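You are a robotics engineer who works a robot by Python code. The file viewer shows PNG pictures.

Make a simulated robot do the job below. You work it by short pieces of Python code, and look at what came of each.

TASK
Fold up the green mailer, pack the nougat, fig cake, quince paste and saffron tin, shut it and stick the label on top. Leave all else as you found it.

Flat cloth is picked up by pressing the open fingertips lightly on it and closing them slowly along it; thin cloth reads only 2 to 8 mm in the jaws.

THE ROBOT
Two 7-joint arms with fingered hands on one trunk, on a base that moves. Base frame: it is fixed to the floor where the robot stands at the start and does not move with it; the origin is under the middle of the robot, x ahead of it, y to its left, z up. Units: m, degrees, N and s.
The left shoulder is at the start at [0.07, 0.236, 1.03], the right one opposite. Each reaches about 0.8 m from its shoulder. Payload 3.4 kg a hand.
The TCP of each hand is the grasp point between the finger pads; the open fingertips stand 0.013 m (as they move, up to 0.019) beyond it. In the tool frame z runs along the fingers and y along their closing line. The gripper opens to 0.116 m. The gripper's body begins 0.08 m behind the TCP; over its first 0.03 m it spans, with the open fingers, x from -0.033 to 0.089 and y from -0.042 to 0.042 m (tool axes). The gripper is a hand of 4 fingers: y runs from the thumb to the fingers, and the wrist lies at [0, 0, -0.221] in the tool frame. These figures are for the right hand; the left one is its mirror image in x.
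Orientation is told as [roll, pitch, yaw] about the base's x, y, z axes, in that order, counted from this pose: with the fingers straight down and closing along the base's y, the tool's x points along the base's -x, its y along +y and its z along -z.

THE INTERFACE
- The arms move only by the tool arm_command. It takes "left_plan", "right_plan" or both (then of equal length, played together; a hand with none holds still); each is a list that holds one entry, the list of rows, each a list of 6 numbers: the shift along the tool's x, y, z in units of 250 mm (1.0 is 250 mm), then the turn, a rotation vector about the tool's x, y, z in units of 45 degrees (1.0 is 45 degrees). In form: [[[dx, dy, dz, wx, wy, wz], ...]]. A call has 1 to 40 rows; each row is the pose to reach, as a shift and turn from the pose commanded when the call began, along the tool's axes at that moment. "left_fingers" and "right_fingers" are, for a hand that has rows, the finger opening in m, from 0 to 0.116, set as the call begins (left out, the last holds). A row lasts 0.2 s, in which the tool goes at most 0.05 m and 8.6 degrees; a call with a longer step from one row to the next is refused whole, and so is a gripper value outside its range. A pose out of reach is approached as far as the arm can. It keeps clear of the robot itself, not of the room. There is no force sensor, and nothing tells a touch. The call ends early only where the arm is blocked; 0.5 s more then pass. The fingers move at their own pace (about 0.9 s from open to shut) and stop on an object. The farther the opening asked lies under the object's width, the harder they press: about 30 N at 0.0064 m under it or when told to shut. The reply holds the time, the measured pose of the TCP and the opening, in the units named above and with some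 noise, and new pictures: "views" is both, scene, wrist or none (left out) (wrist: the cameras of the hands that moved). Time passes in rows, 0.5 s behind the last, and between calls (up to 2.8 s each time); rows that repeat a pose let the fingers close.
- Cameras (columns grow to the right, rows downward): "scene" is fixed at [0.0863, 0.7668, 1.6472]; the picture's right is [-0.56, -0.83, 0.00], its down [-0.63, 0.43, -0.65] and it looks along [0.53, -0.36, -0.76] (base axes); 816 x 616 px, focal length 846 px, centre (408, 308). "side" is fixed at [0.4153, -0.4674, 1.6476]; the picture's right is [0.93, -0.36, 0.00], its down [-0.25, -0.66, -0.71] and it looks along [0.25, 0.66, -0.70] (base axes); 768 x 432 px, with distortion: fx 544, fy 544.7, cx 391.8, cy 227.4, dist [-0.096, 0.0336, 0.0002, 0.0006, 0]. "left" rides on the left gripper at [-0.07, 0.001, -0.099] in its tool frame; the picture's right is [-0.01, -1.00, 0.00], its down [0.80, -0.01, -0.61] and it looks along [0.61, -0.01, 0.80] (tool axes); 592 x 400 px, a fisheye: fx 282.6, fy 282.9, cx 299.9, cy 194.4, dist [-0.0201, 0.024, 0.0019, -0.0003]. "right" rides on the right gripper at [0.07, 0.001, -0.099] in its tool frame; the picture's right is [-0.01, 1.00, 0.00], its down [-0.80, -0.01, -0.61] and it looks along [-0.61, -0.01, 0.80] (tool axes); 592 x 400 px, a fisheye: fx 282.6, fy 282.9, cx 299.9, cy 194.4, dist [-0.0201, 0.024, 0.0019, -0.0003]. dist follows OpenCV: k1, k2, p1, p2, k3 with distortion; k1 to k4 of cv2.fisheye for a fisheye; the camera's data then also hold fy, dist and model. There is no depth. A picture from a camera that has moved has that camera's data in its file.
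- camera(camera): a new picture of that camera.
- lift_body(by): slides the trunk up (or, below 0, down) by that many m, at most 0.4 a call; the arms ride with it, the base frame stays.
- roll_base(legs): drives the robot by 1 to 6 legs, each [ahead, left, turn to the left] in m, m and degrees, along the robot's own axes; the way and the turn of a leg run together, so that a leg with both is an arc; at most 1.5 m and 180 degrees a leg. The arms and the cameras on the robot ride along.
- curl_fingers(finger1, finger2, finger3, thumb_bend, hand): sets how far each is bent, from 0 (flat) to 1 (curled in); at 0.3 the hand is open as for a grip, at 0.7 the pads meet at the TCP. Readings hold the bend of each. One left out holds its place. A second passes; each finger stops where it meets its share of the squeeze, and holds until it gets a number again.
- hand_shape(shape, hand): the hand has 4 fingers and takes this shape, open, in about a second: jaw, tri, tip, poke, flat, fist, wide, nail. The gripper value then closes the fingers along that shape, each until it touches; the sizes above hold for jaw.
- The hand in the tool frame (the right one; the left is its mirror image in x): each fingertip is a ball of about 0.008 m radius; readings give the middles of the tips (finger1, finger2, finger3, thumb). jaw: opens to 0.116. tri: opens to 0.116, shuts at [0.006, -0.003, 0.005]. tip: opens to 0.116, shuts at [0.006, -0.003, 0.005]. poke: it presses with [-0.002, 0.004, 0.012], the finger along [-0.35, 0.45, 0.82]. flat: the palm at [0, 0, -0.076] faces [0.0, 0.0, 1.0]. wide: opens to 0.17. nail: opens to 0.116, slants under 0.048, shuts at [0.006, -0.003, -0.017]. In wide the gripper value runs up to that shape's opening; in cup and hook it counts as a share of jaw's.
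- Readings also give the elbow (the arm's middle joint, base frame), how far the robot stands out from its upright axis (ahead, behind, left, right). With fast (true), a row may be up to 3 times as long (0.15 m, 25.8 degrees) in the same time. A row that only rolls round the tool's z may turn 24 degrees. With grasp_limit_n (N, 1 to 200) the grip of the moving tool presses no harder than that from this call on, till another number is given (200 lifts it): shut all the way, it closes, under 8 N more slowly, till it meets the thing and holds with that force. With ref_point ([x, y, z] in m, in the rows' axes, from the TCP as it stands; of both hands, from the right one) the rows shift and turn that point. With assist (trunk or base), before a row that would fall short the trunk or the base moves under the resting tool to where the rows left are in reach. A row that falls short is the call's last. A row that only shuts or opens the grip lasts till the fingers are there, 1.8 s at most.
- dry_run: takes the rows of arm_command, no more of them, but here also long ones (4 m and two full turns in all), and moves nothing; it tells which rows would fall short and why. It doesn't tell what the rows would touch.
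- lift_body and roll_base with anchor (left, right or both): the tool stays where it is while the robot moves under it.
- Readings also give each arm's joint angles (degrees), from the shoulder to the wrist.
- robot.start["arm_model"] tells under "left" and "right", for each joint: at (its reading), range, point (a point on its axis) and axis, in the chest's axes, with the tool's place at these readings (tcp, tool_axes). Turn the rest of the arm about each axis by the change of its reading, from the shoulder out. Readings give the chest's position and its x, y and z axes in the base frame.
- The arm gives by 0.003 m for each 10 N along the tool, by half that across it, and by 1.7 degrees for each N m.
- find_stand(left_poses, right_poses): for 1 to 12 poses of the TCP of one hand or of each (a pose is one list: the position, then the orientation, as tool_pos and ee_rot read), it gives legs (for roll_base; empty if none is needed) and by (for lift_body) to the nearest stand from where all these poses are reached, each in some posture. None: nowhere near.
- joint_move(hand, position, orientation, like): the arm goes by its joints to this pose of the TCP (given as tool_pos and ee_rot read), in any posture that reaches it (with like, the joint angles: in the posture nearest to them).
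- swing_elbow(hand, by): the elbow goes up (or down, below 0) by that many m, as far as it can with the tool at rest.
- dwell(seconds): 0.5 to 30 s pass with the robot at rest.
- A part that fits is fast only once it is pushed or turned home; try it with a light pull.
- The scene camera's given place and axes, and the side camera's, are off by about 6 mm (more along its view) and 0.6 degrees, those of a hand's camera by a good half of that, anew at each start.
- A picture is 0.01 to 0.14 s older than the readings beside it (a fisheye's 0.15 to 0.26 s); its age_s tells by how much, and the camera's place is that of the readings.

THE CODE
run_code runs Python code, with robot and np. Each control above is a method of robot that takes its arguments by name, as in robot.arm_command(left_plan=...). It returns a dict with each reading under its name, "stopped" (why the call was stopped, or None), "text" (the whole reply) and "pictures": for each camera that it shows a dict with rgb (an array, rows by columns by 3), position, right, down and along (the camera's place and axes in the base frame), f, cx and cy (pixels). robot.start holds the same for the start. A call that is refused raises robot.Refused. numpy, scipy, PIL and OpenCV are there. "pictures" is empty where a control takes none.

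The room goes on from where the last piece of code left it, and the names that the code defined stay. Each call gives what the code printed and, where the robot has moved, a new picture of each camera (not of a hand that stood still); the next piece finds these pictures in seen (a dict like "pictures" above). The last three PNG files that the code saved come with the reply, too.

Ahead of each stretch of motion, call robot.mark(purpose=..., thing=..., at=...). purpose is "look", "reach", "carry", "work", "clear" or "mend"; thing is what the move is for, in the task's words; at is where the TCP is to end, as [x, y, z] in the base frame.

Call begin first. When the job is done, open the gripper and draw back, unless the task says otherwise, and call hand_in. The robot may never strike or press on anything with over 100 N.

Request:
begin()

```text
The code runs in /workdir/runs/start0.
clock: 0.0
left_tool_pos: [0.2877, 0.3903, 0.9338]
left_ee_rot: [0.0, 0.1, 0.0]
left_gripper_width: 0.1159
left_shape: jaw
left_bend: [0.3, 0.3, 0.3, 0.3]
left_fingertips: [[-0.0193, 0.0663, 0.0043], [0.0185, 0.0658, 0.0051], [0.0188, -0.066, 0.0056], [-0.0195, -0.0663, 0.0045]]
left_joint angles: [-64.7, 77.5, 94.2, 130.8, 105.8, -115.2, 121.7]
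left_elbow: [0.0407, 0.5074, 1.0182]
right_tool_pos: [0.4151, -0.324, 0.9526]
right_ee_rot: [0.0, 0.0, 0.0]
right_gripper_width: 0.116
right_shape: jaw
right_bend: [0.3, 0.3, 0.3, 0.3]
right_fingertips: [[0.0188, 0.0659, 0.0051], [-0.0188, 0.0664, 0.0048], [-0.0192, -0.0659, 0.0054], [0.0191, -0.0659, 0.0045]]
right_joint angles: [-13.0, 127.3, 21.6, 109.0, 126.0, -83.1, -61.7]
right_elbow: [0.1353, -0.4475, 1.1972]
trunk travel left (down, up): [-0.537, 0.403]
robot x, y, heading: [-0.0017, -0.0025, -0.1]
stands out: [0.463, 0.263, 0.572, 0.524]
chest position: [0.0014, 0.0009, 1.0294]
chest axes: [[1.0, 0.0, -0.0015], [0.0, 1.0, -0.0003], [0.0015, 0.0003, 1.0]]
at 0 s; pictures: scene, right, left, side
```

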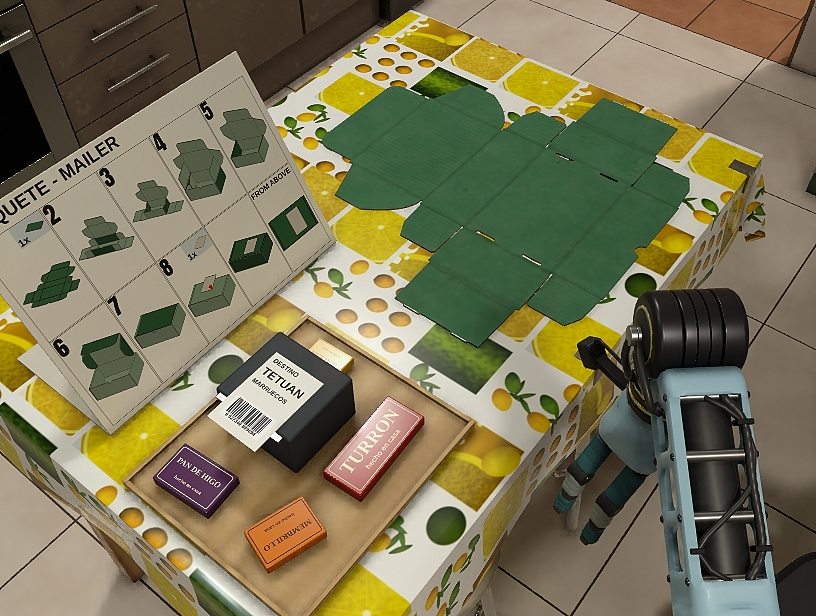

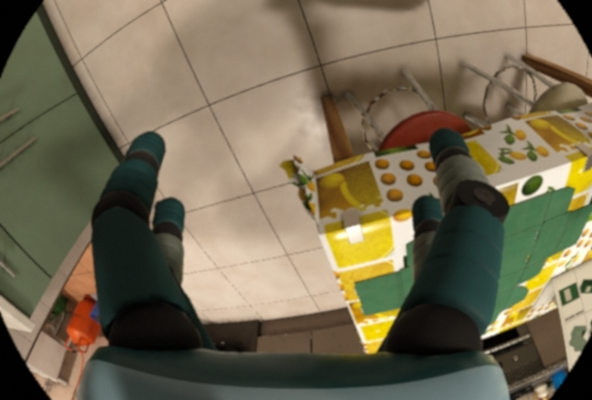

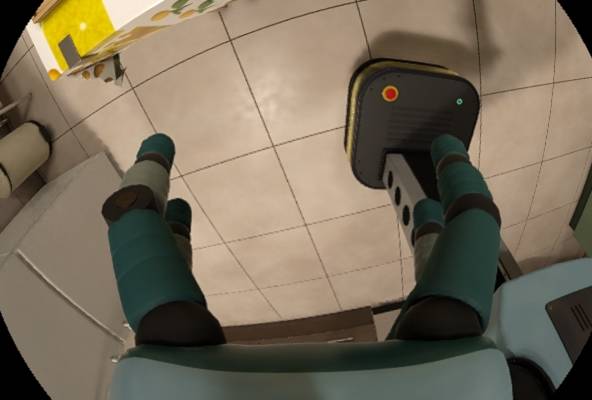

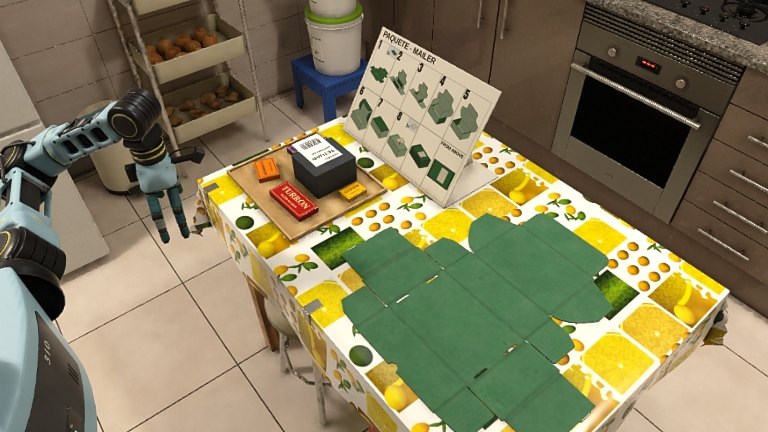

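```python
import cv2, pickle
from PIL import Image
S=robot.start
print(S.keys())
for k,p in S['pictures'].items():
    print(k,{kk:(vv if kk!='rgb' else vv.shape) for kk,vv in p.items()})
print(S['arm_model'])
def crop(img,box,s,name):
    x0,y0,x1,y1=box
    im=Image.fromarray(img).crop(box).resize((int((x1-x0)*s),int((y1-y0)*s)),Image.LANCZOS); im.save(name); return name
sc=S['pictures']['scene']['rgb']; sd=S['pictures']['side']['rgb']
crop(sc,(0,40,350,440),3.5,'a.png')
crop(sc,(300,70,710,360),3.5,'b.png')
crop(sd,(320,190,640,432),4.5,'c.png')
```

```text
dict_keys(['stopped', 'text', 'clock', 'left_tool_pos', 'left_ee_rot', 'left_gripper_width', 'left_shape', 'left_bend', 'left_fingertips', 'left_joint angles', 'left_elbow', 'right_tool_pos', 'right_ee_rot', 'right_gripper_width', 'right_shape', 'right_bend', 'right_fingertips', 'right_joint angles', 'right_elbow', 'trunk travel left (down, up)', 'robot x, y, heading', 'stands out', 'chest position', 'chest axes', 'pictures', 'arm_model'])
scene {'position': array([0.0863, 0.7668, 1.6472]), 'right': array([-0.564 , -0.8258,  0.    ]), 'down': array([-0.6295,  0.43  , -0.6471]), 'along': array([ 0.5344, -0.365 , -0.7624]), 'f': 846.2, 'cx': 408.0, 'cy': 308.0, 'age_s': 0.02, 'rgb': (616, 816, 3)}
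right {'position': array([ 0.345 , -0.3231,  1.0508]), 'right': array([ 0.0092,  1.    , -0.    ]), 'down': array([ 0.7952, -0.0074,  0.6063]), 'along': array([ 0.6063, -0.0057, -0.7952]), 'f': 282.6, 'cx': 299.9, 'cy': 194.4, 'fy': 282.9, 'dist': array([-0.0201,  0.024 ,  0.0019, -0.0003]), 'model': 'fisheye', 'age_s': 0.201, 'rgb': (400, 592, 3)}
left {'position': array([0.3579, 0.3908, 1.0303]), 'right': array([ 1.e-02, -1.e+00, -2.e-04]), 'down': array([-0.7936, -0.0081,  0.6083]), 'along': array([-0.6083, -0.006 , -0.7937]), 'f': 282.6, 'cx': 299.9, 'cy': 194.4, 'fy': 282.9, 'dist': array([-0.0201,  0.024 ,  0.0019, -0.0003]), 'model': 'fisheye', 'age_s': 0.188, 'rgb': (400, 592, 3)}
side {'position': array([ 0.4153, -0.4674,  1.6476]), 'right': array([ 0.9339, -0.3575,  0.    ]), 'down': array([-0.2521, -0.6584, -0.7092]), 'along': array([ 0.2536,  0.6623, -0.705 ]), 'f': 544.0, 'cx': 391.8, 'cy': 227.4, 'fy': 544.7, 'dist': array([-0.096 ,  0.0336,  0.0002,  0.0006,  0.    ]), 'model': 'radial', 'age_s': 0.034, 'rgb': (432, 768, 3)}
{'left': {'at': [-64.66, 77.52, 94.23, 130.85, 105.78, -115.2, 121.7], 'range': [[-66.0, 170.0], [-23.0, 147.0], [-147.0, 147.0], [2.0, 144.0], [-164.0, 164.0], [-115.0, 115.0], [-172.0, 172.0]], 'point': [[0.0685, 0.1689, 0.0002], [0.0685, 0.2358, 0.0003], [0.0525, 0.3159, -0.0073], [0.0394, 0.509, -0.0111], [0.1258, 0.488, 0.0374], [0.2845, 0.3898, 0.1256], [0.2846, 0.3898, 0.0706]], 'axis': [[0.0, -1.0, -0.0003], [0.4292, 0.0003, -0.9032], [0.1951, -0.9764, 0.0924], [0.4932, 0.0162, -0.8698], [-0.7689, 0.4757, -0.4271], [-0.5256, -0.8507, -0.0013], [-0.0019, -0.0004, 1.0]], 'slides': [False, False, False, False, False, False, False], 'tcp': [0.2849, 0.3899, -0.0958], 'tool_axes': [[-1.0, 0.0001, -0.0019], [0.0001, 1.0, 0.0004], [0.0019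, 0.0004, -1.0]]}, 'right': {'at': [-13.02, 127.34, 21.61, 108.97, 125.97, -83.05, -61.73], 'range': [[-66.0, 170.0], [-23.0, 147.0], [-147.0, 147.0], [2.0, 144.0], [-164.0, 164.0], [-115.0, 115.0], [-172.0, 172.0]], 'point': [[0.0685, -0.1695, 0.0001], [0.0685, -0.2364, 0.0001], [0.0796, -0.3017, 0.0486], [0.1335, -0.4475, 0.1639], [0.2312, -0.4214, 0.1691], [0.4117, -0.3244, 0.1446], [0.4118, -0.3244, 0.0896]], 'axis': [[0.0, -1.0, -0.0003], [-0.9746, -0.0001, 0.2239], [0.1358, -0.7953, 0.5908], [-0.1935, 0.5636, 0.8031], [0.8748, 0.4698, -0.1189], [0.4732, -0.881, 0.0009], [0.0022, 0.0002, -1.0]], 'slides': [False, False, False, False, False, False, False], 'tcp': [0.4122, -0.3244, -0.0768], 'tool_axes': [[-1.0, 0.0005, -0.0022], [0.0005, 1.0, 0.0002], [0.0022, 0.0002, -1.0]]}}
at 0 s; pictures: a.png, b.png, c.png
```

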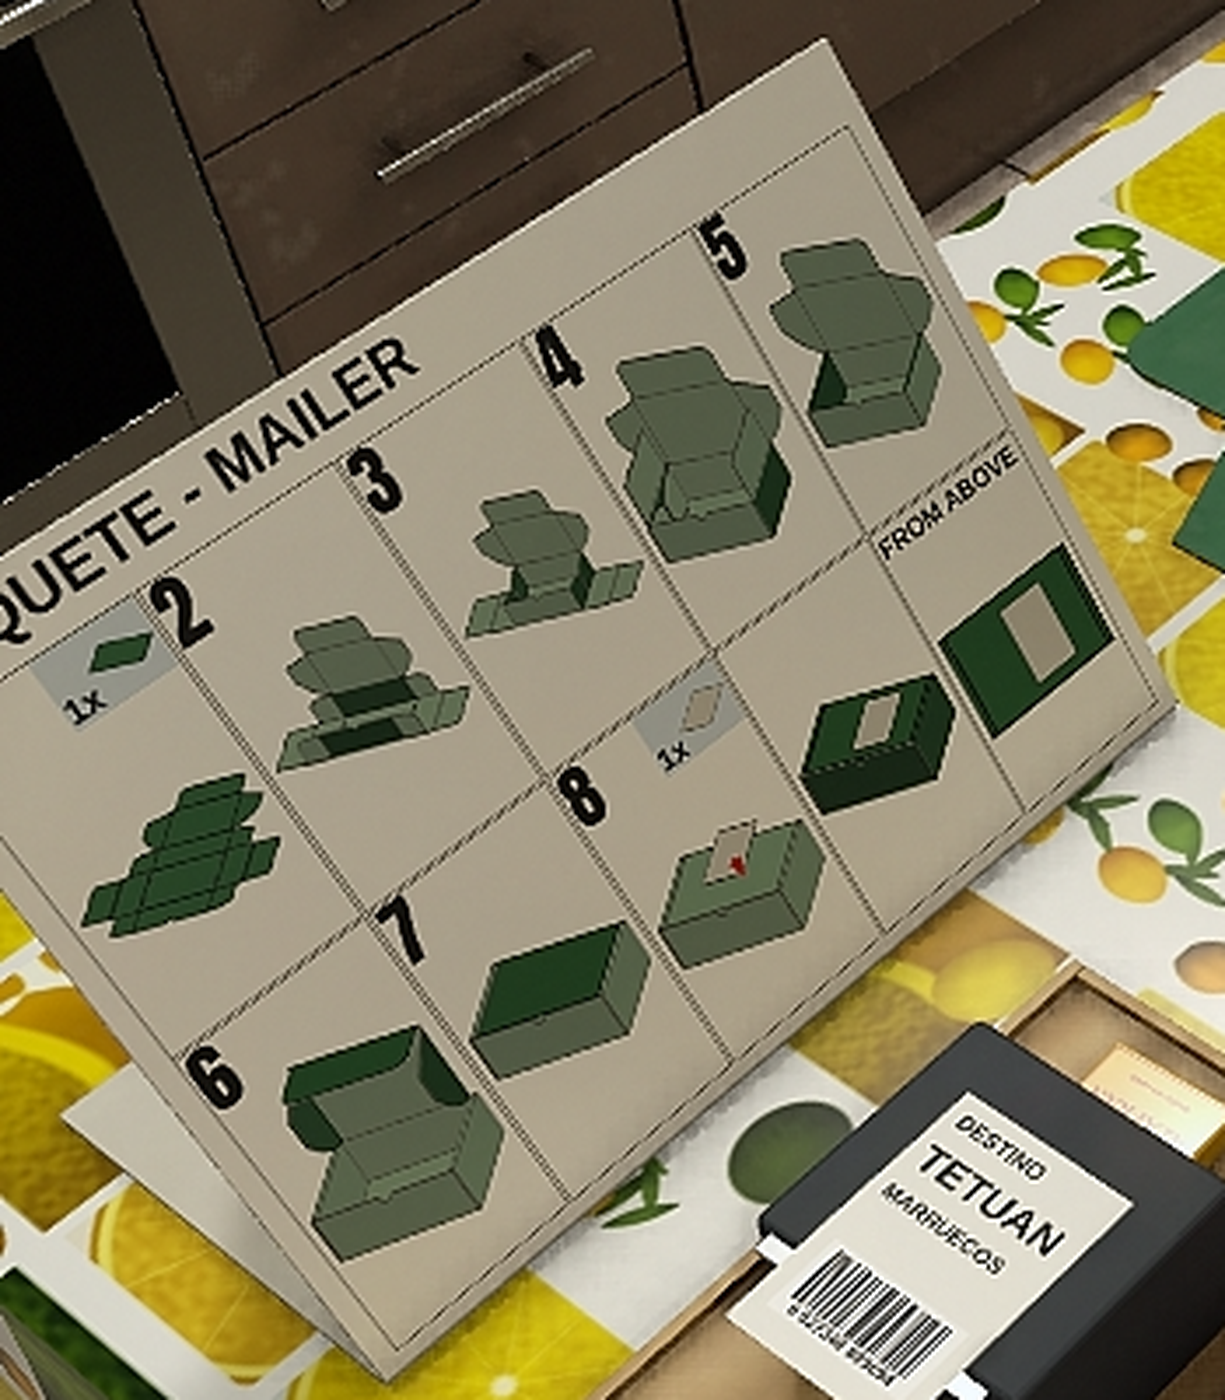

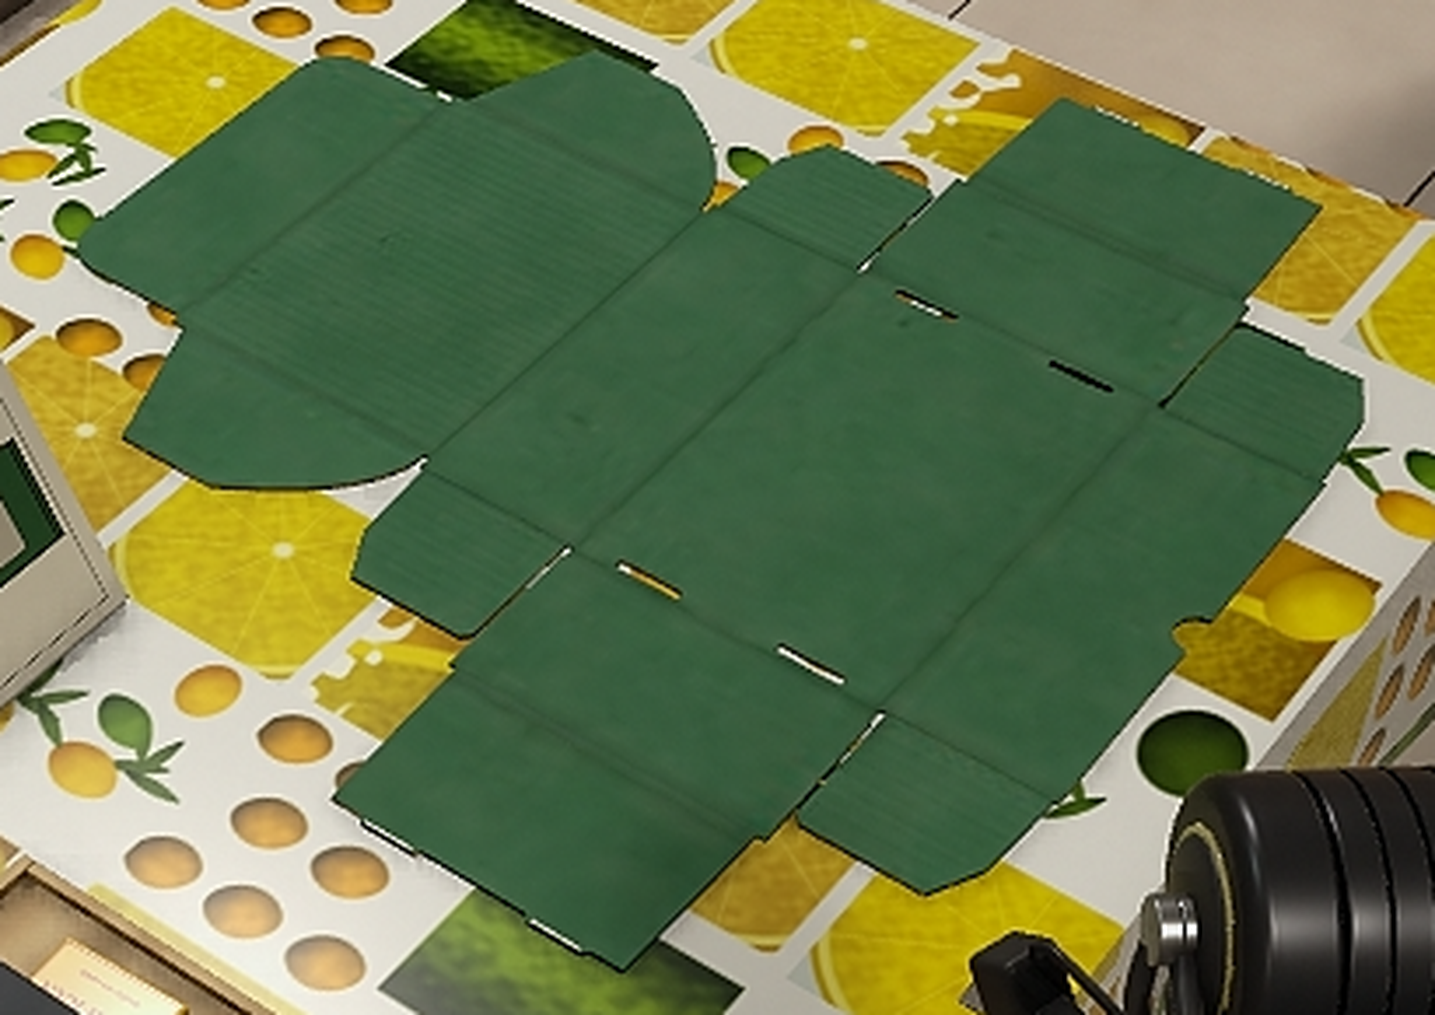

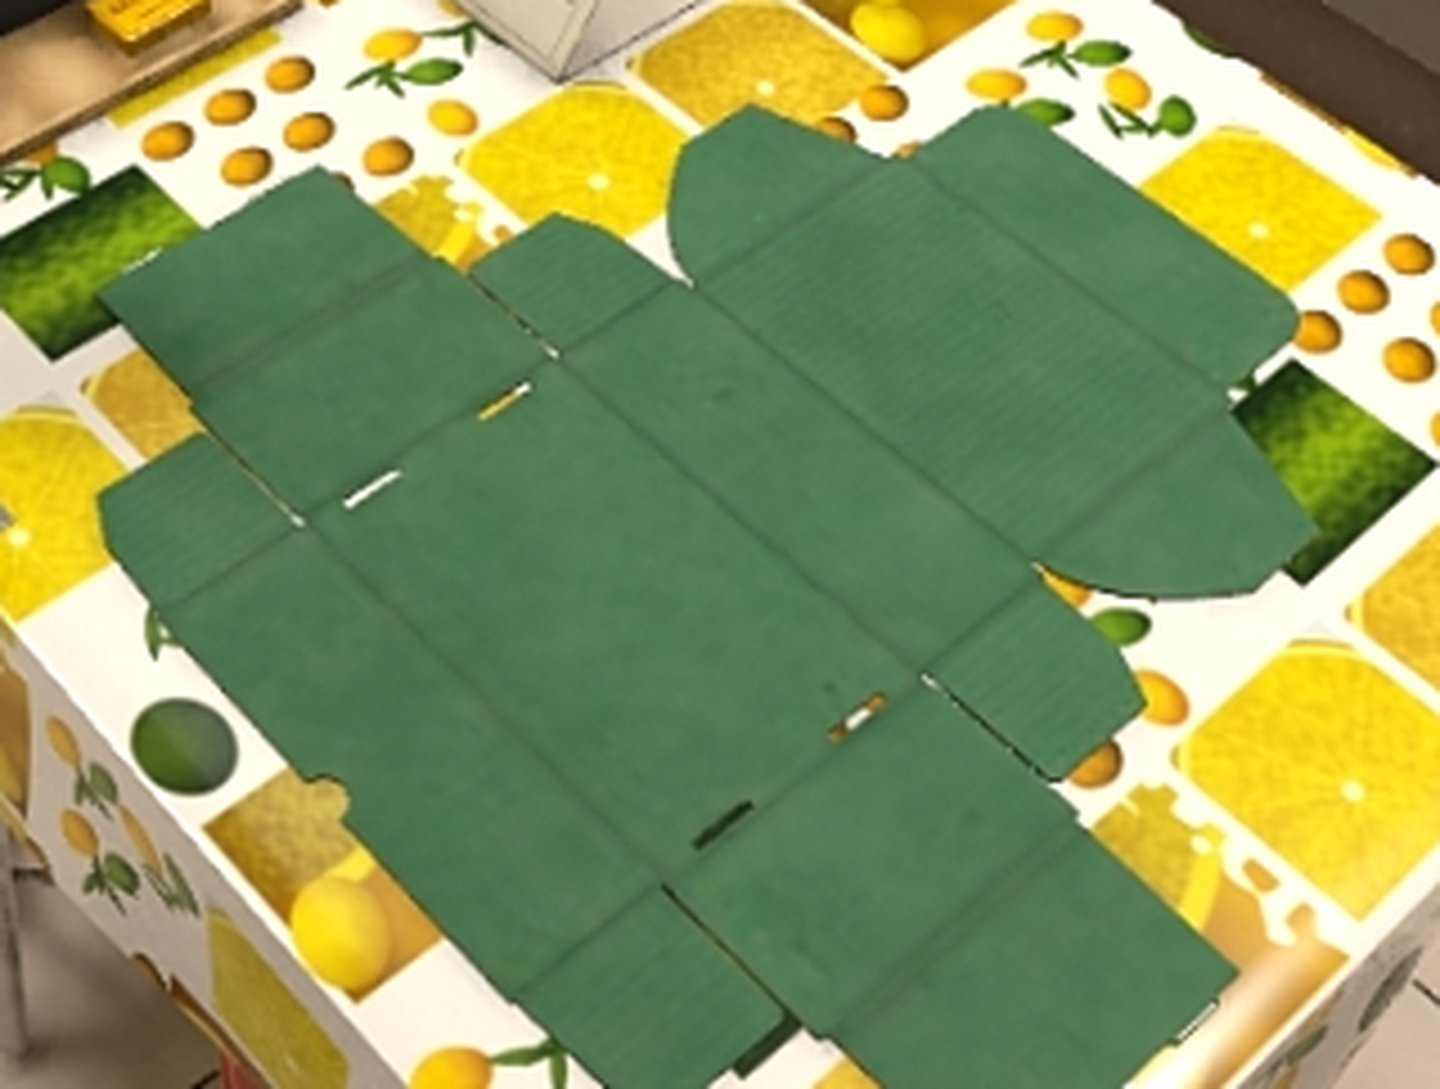

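```python
from scipy.spatial.transform import Rotation as Rot
from scipy.optimize import least_squares
np.set_printoptions(precision=4,suppress=True,linewidth=160)
def camR(c): return np.array([c['right'],c['down'],c['along']],float)
def Kmat(c): return np.array([[c['f'],0,c['cx']],[0,c.get('fy',c['f']),c['cy']],[0,0,1.]])
def proj(c,P):
    P=np.atleast_2d(np.array(P,float)); X=(P-c['position'])@camR(c).T
    m=c.get('model'); fx=c['f']; fy=c.get('fy',fx)
    if m=='fisheye':
        r=np.hypot(X[:,0],X[:,1]); th=np.arctan2(r,X[:,2]); k=c['dist']
        td=th*(1+k[0]*th**2+k[1]*th**4+k[2]*th**6+k[3]*th**8); s=td/np.maximum(r,1e-9)
        x=X[:,0]*s; y=X[:,1]*s
    else:
        x=X[:,0]/X[:,2]; y=X[:,1]/X[:,2]
        if m=='radial':
            k1,k2,p1,p2,k3=c['dist']; r2=x*x+y*y; f=1+k1*r2+k2*r2*r2+k3*r2**3
            x,y=x*f+2*p1*x*y+p2*(r2+2*x*x), y*f+p1*(r2+2*y*y)+2*p2*x*y
    return np.c_[fx*x+c['cx'],fy*y+c['cy']]
def ray(c,uv):
    uv=np.array(uv,float); m=c.get('model'); fx=c['f']; fy=c.get('fy',fx)
    x=(uv[0]-c['cx'])/fx; y=(uv[1]-c['cy'])/fy
    if m=='fisheye':
        td=np.hypot(x,y); th=td; k=c['dist']
        for _ in range(30): th=td/(1+k[0]*th**2+k[1]*th**4+k[2]*th**6+k[3]*th**8)
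        d=np.array([x/max(td,1e-9)*np.sin(th),y/max(td,1e-9)*np.sin(th),np.cos(th)])
    else:
        if m=='radial':
            x,y=cv2.undistortPoints(uv.reshape(1,1,2),Kmat(c),np.array(c['dist'],float)).ravel()
        d=np.array([x,y,1.])
    d=camR(c).T@d; return d/np.linalg.norm(d)
def onz(c,uv,z):
    d=ray(c,uv); return c['position']+d*(z-c['position'][2])/d[2]
def tri(*obs):
    A=np.zeros((3,3)); b=np.zeros(3)
    for c,uv in obs:
        d=ray(c,uv); M=np.eye(3)-np.outer(d,d); A+=M; b+=M@c['position']
    P=np.linalg.solve(A,b)
    e=[np.linalg.norm(np.cross(P-c['position'],ray(c,uv))) for c,uv in obs]
    return P,np.array(e)
def avg(name,n=8):
    ims=[]
    for i in range(n):
        r=robot.camera(camera=name); c=r['pictures'][name]; ims.append(c['rgb'].astype(float))
    c=dict(c); c['rgb']=np.clip(np.mean(ims,0),0,255).astype(np.uint8); return c
SC0=avg('scene'); SD0=avg('side')
print(robot.camera(camera='scene')['text'])
b=lambda u,v:(300+u/3.5-0.5,70+v/3.5-0.5)
cc=lambda u,v:(320+u/4.5-0.5,190+v/4.5-0.5)
pairs={'BL':(b(570,549),cc(557,355)),'FL':(b(883,713),cc(303,524)),'BR':(b(861,270),cc(923,675)),'FR':(b(1160,406),cc(663,885)),
'lidL':(b(427,459),cc(692,286)),'lidR':(b(704,211),cc(1034,563)),'innerLfront':(b(624,969),cc(98,295)),'innerLback':(b(333,797),cc(320,166)),
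'innerRback':(b(1059,98),cc(1238,971)),'wingL':(b(123,438),cc(749,103)),'wingR':(b(595,52),cc(1319,535))}
for k,(u,v) in pairs.items(): print(k,*tri((SC0,u),(SD0,v)))
```

```text
taken
BL [0.7837 0.1954 0.7773] [0.0022 0.0022]
FL [0.6385 0.1474 0.7759] [0.002 0.002]
BR [ 0.8526 -0.0227  0.7796] [0.0017 0.0017]
FR [ 0.7074 -0.0702  0.7794] [0.0019 0.0019]
lidL [0.8636 0.2126 0.7765] [0.002 0.002]
lidR [0.9276 0.0096 0.7795] [0.0019 0.0019]
innerLfront [0.5947 0.3111 0.7749] [0.002 0.002]
innerLback [0.7254 0.3539 0.7762] [0.002 0.002]
innerRback [ 0.897  -0.1861  0.7811] [0.0014 0.0014]
wingL [0.9484 0.3151 0.7783] [0.0026 0.0026]
wingR [ 1.0562 -0.0241  0.7794] [0.0012 0.0012]
at 0 s; pictures: none, as the robot has not moved
```

```python
def ortho(c,z,org,ex,ey,rx,ry,res=0.0006,grid=0.05):
    # image up = ex, image left = ey
    xs=np.arange(rx[1],rx[0],-res); ys=np.arange(ry[1],ry[0],-res)
    X,Y=np.meshgrid(xs,ys,indexing='ij')
    P=np.array([org[0],org[1],z])+X[...,None]*np.array([ex[0],ex[1],0])+Y[...,None]*np.array([ey[0],ey[1],0])
    uv=proj(c,P.reshape(-1,3)).reshape(X.shape+(2,)).astype(np.float32)
    im=cv2.remap(c['rgb'],uv[...,0],uv[...,1],cv2.INTER_CUBIC)
    if grid:
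        for g in np.arange(np.ceil(rx[0]/grid)*grid,rx[1],grid):
            r=int(round((rx[1]-g)/res)); cv2.line(im,(0,r),(14,r),(255,0,0),1); cv2.putText(im,'%.2f'%g,(15,r+4),0,0.4,(255,0,0),1)
            for h in np.arange(np.ceil(ry[0]/grid)*grid,ry[1],grid):
                cq=int(round((ry[1]-h)/res)); cv2.drawMarker(im,(cq,r),(255,0,0),cv2.MARKER_CROSS,5,1)
        for g in np.arange(np.ceil(ry[0]/grid)*grid,ry[1],grid):
            r=int(round((ry[1]-g)/res)); cv2.line(im,(r,0),(r,14),(255,0,0),1); cv2.putText(im,'%.2f'%g,(r-15,26),0,0.4,(255,0,0),1)
    return im
def save(im,n): Image.fromarray(im).save(n)
O=np.array([0.7455,0.0625]); th=np.radians(17.8); ex=np.array([np.cos(th),np.sin(th)]); ey=np.array([-np.sin(th),np.cos(th)])
save(ortho(SC0,0.778,O,ex,ey,(-0.22,0.42),(-0.34,0.34),0.0005),'a.png')
save(ortho(SD0,0.778,O,ex,ey,(-0.22,0.42),(-0.34,0.34),0.0005),'b.png')
save(ortho(SC0,0.777,(0,0),(1,0),(0,1),(0.35,1.35),(-0.4,0.95),0.001,0.1),'c.png')
```

```text
at 0 s; pictures: a.png, b.png, c.png
```

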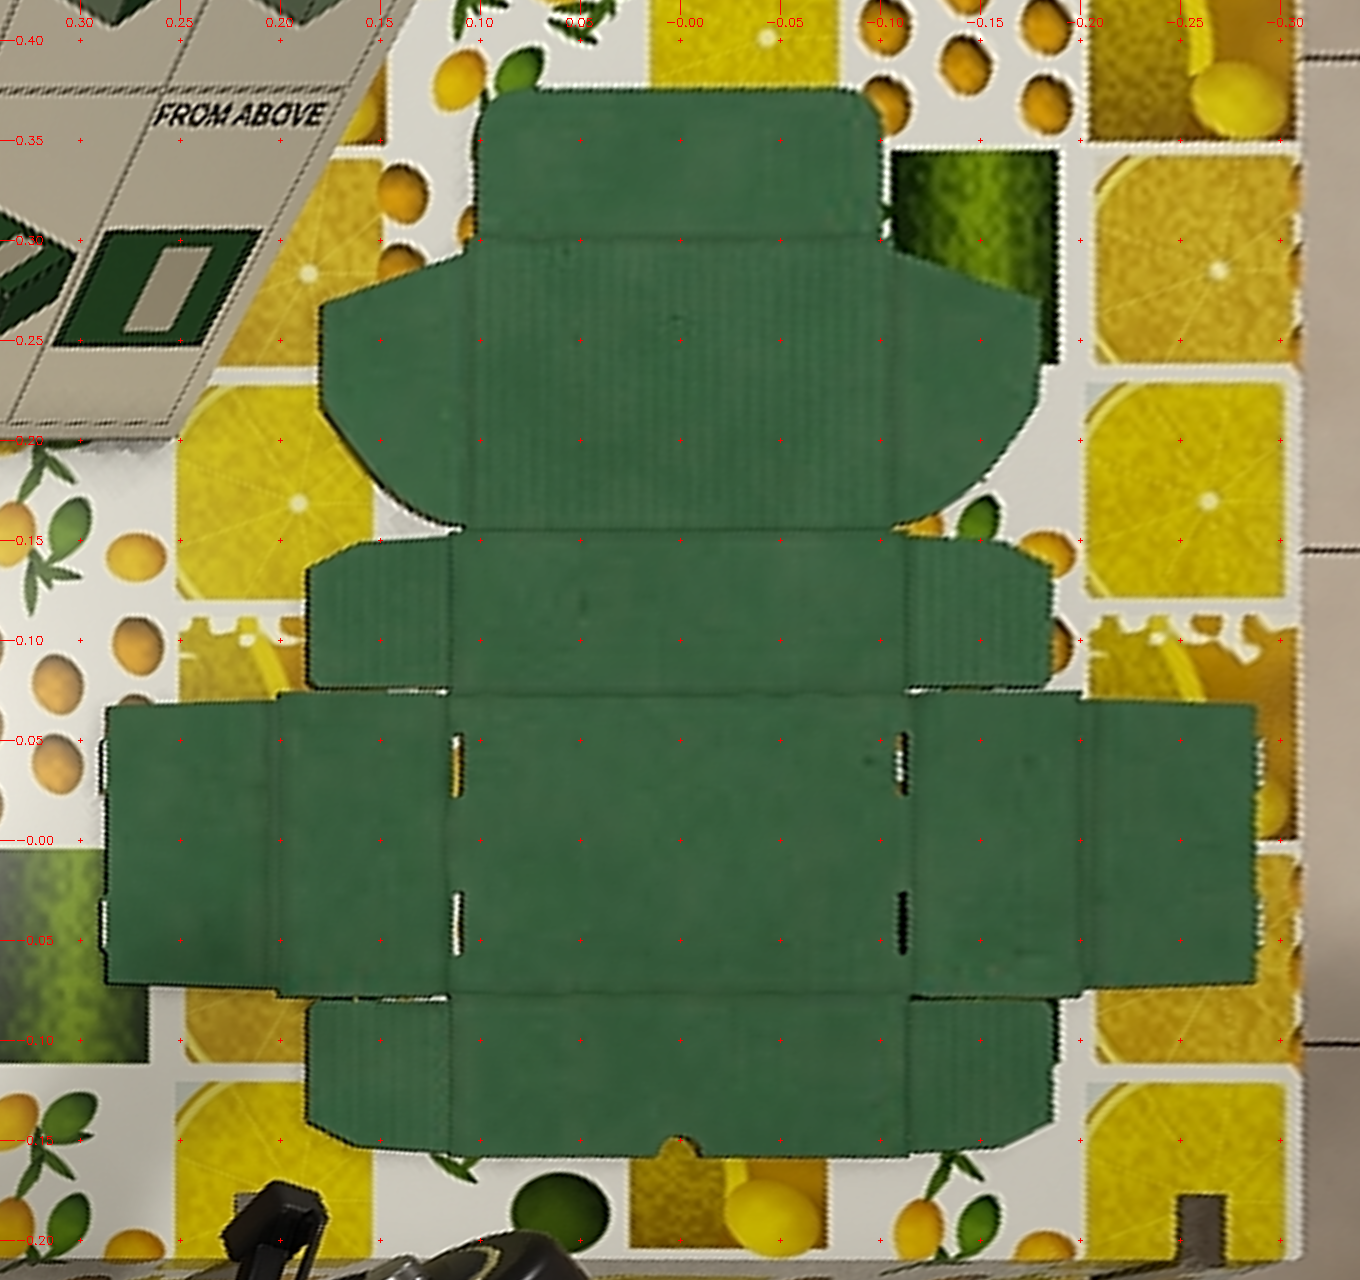

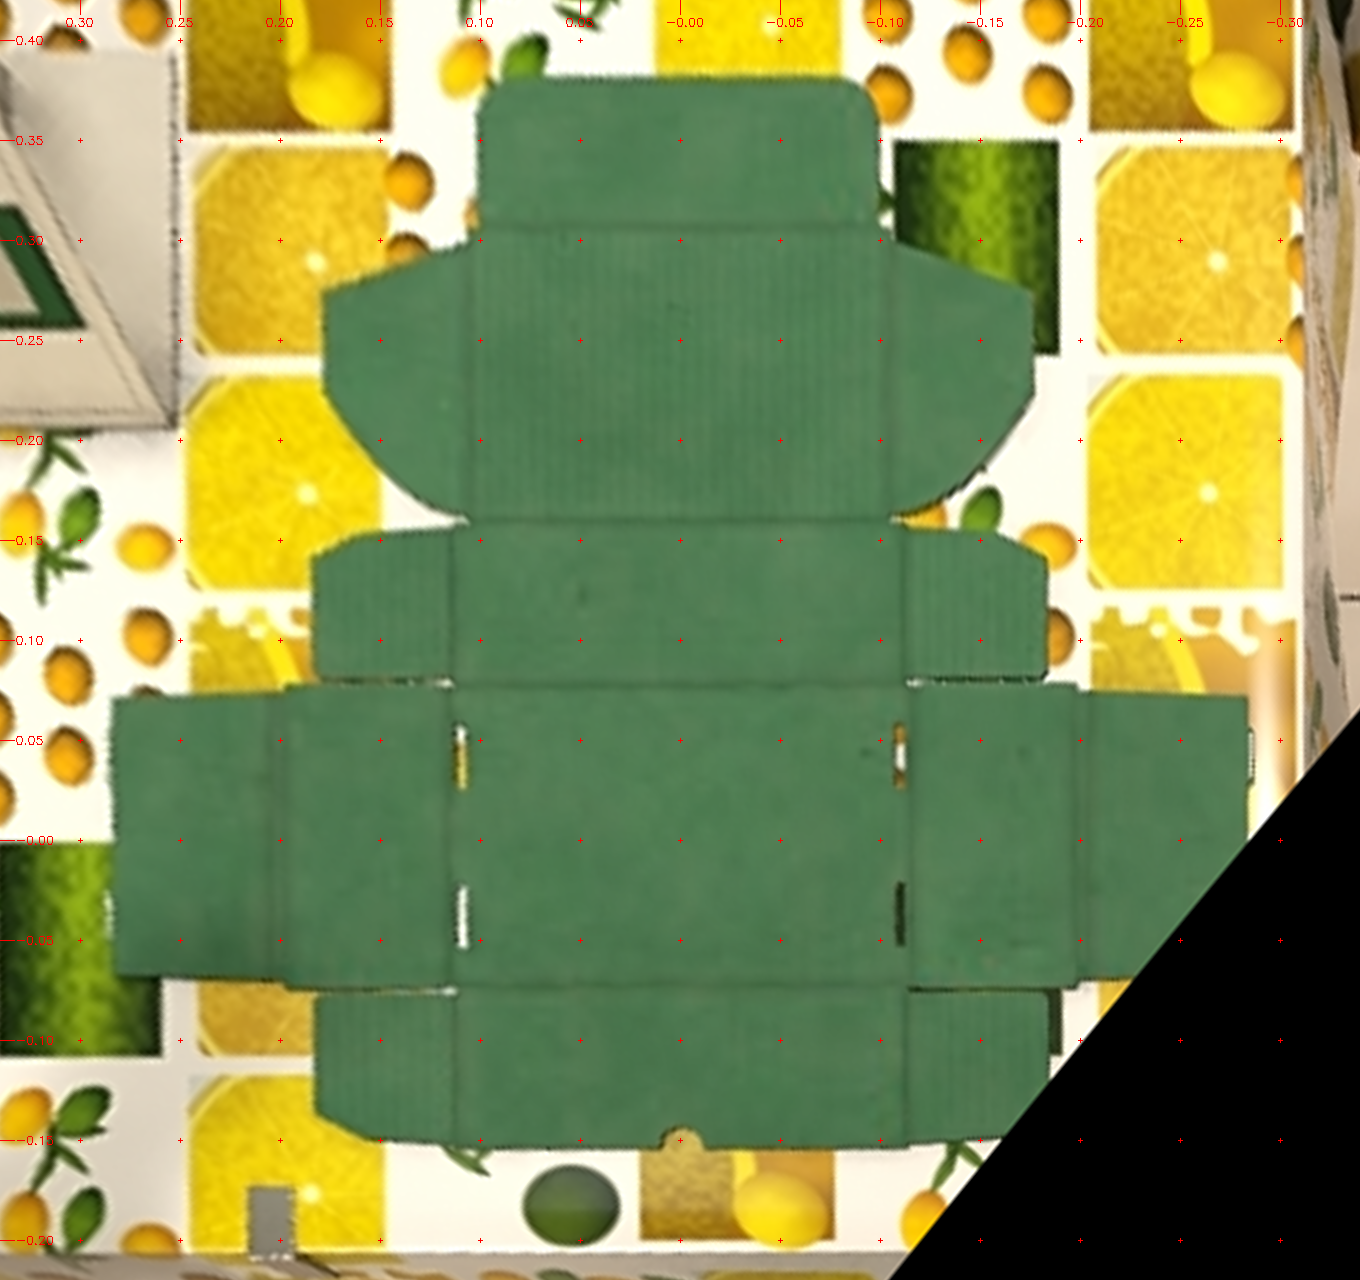

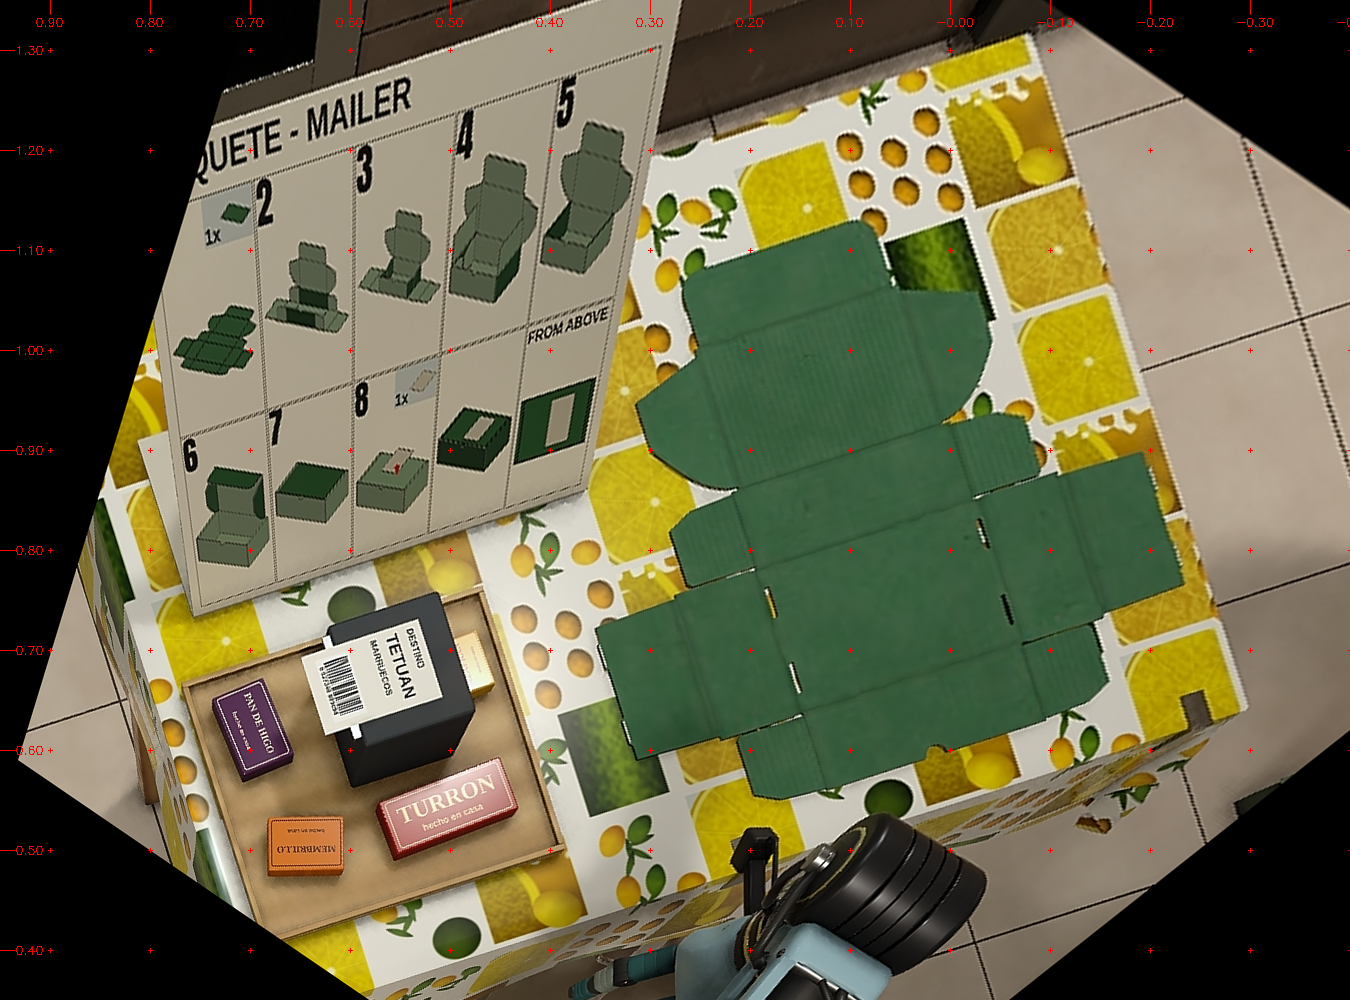

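```python
RC0=avg('right'); LC0=avg('left')
a=np.array(Image.fromarray(SC0['rgb']).crop((530,320,700,560)).resize((850,1200),Image.LANCZOS))
b_=np.array(Image.fromarray(SD0['rgb']).crop((110,85,230,255)).resize((847,1200),Image.LANCZOS))
save(np.hstack([a,b_]),'a.png')
crop(RC0['rgb'],(0,0,592,400),2.5,'b.png')
a=np.array(Image.fromarray(SC0['rgb']).crop((110,300,490,616)).resize((1140,948),Image.LANCZOS))
b_=np.array(Image.fromarray(SD0['rgb']).crop((220,120,400,250)).resize((1140,823),Image.LANCZOS))
save(np.vstack([a,b_]),'c.png')
```

```text
at 0 s; pictures: a.png, b.png, c.png
```

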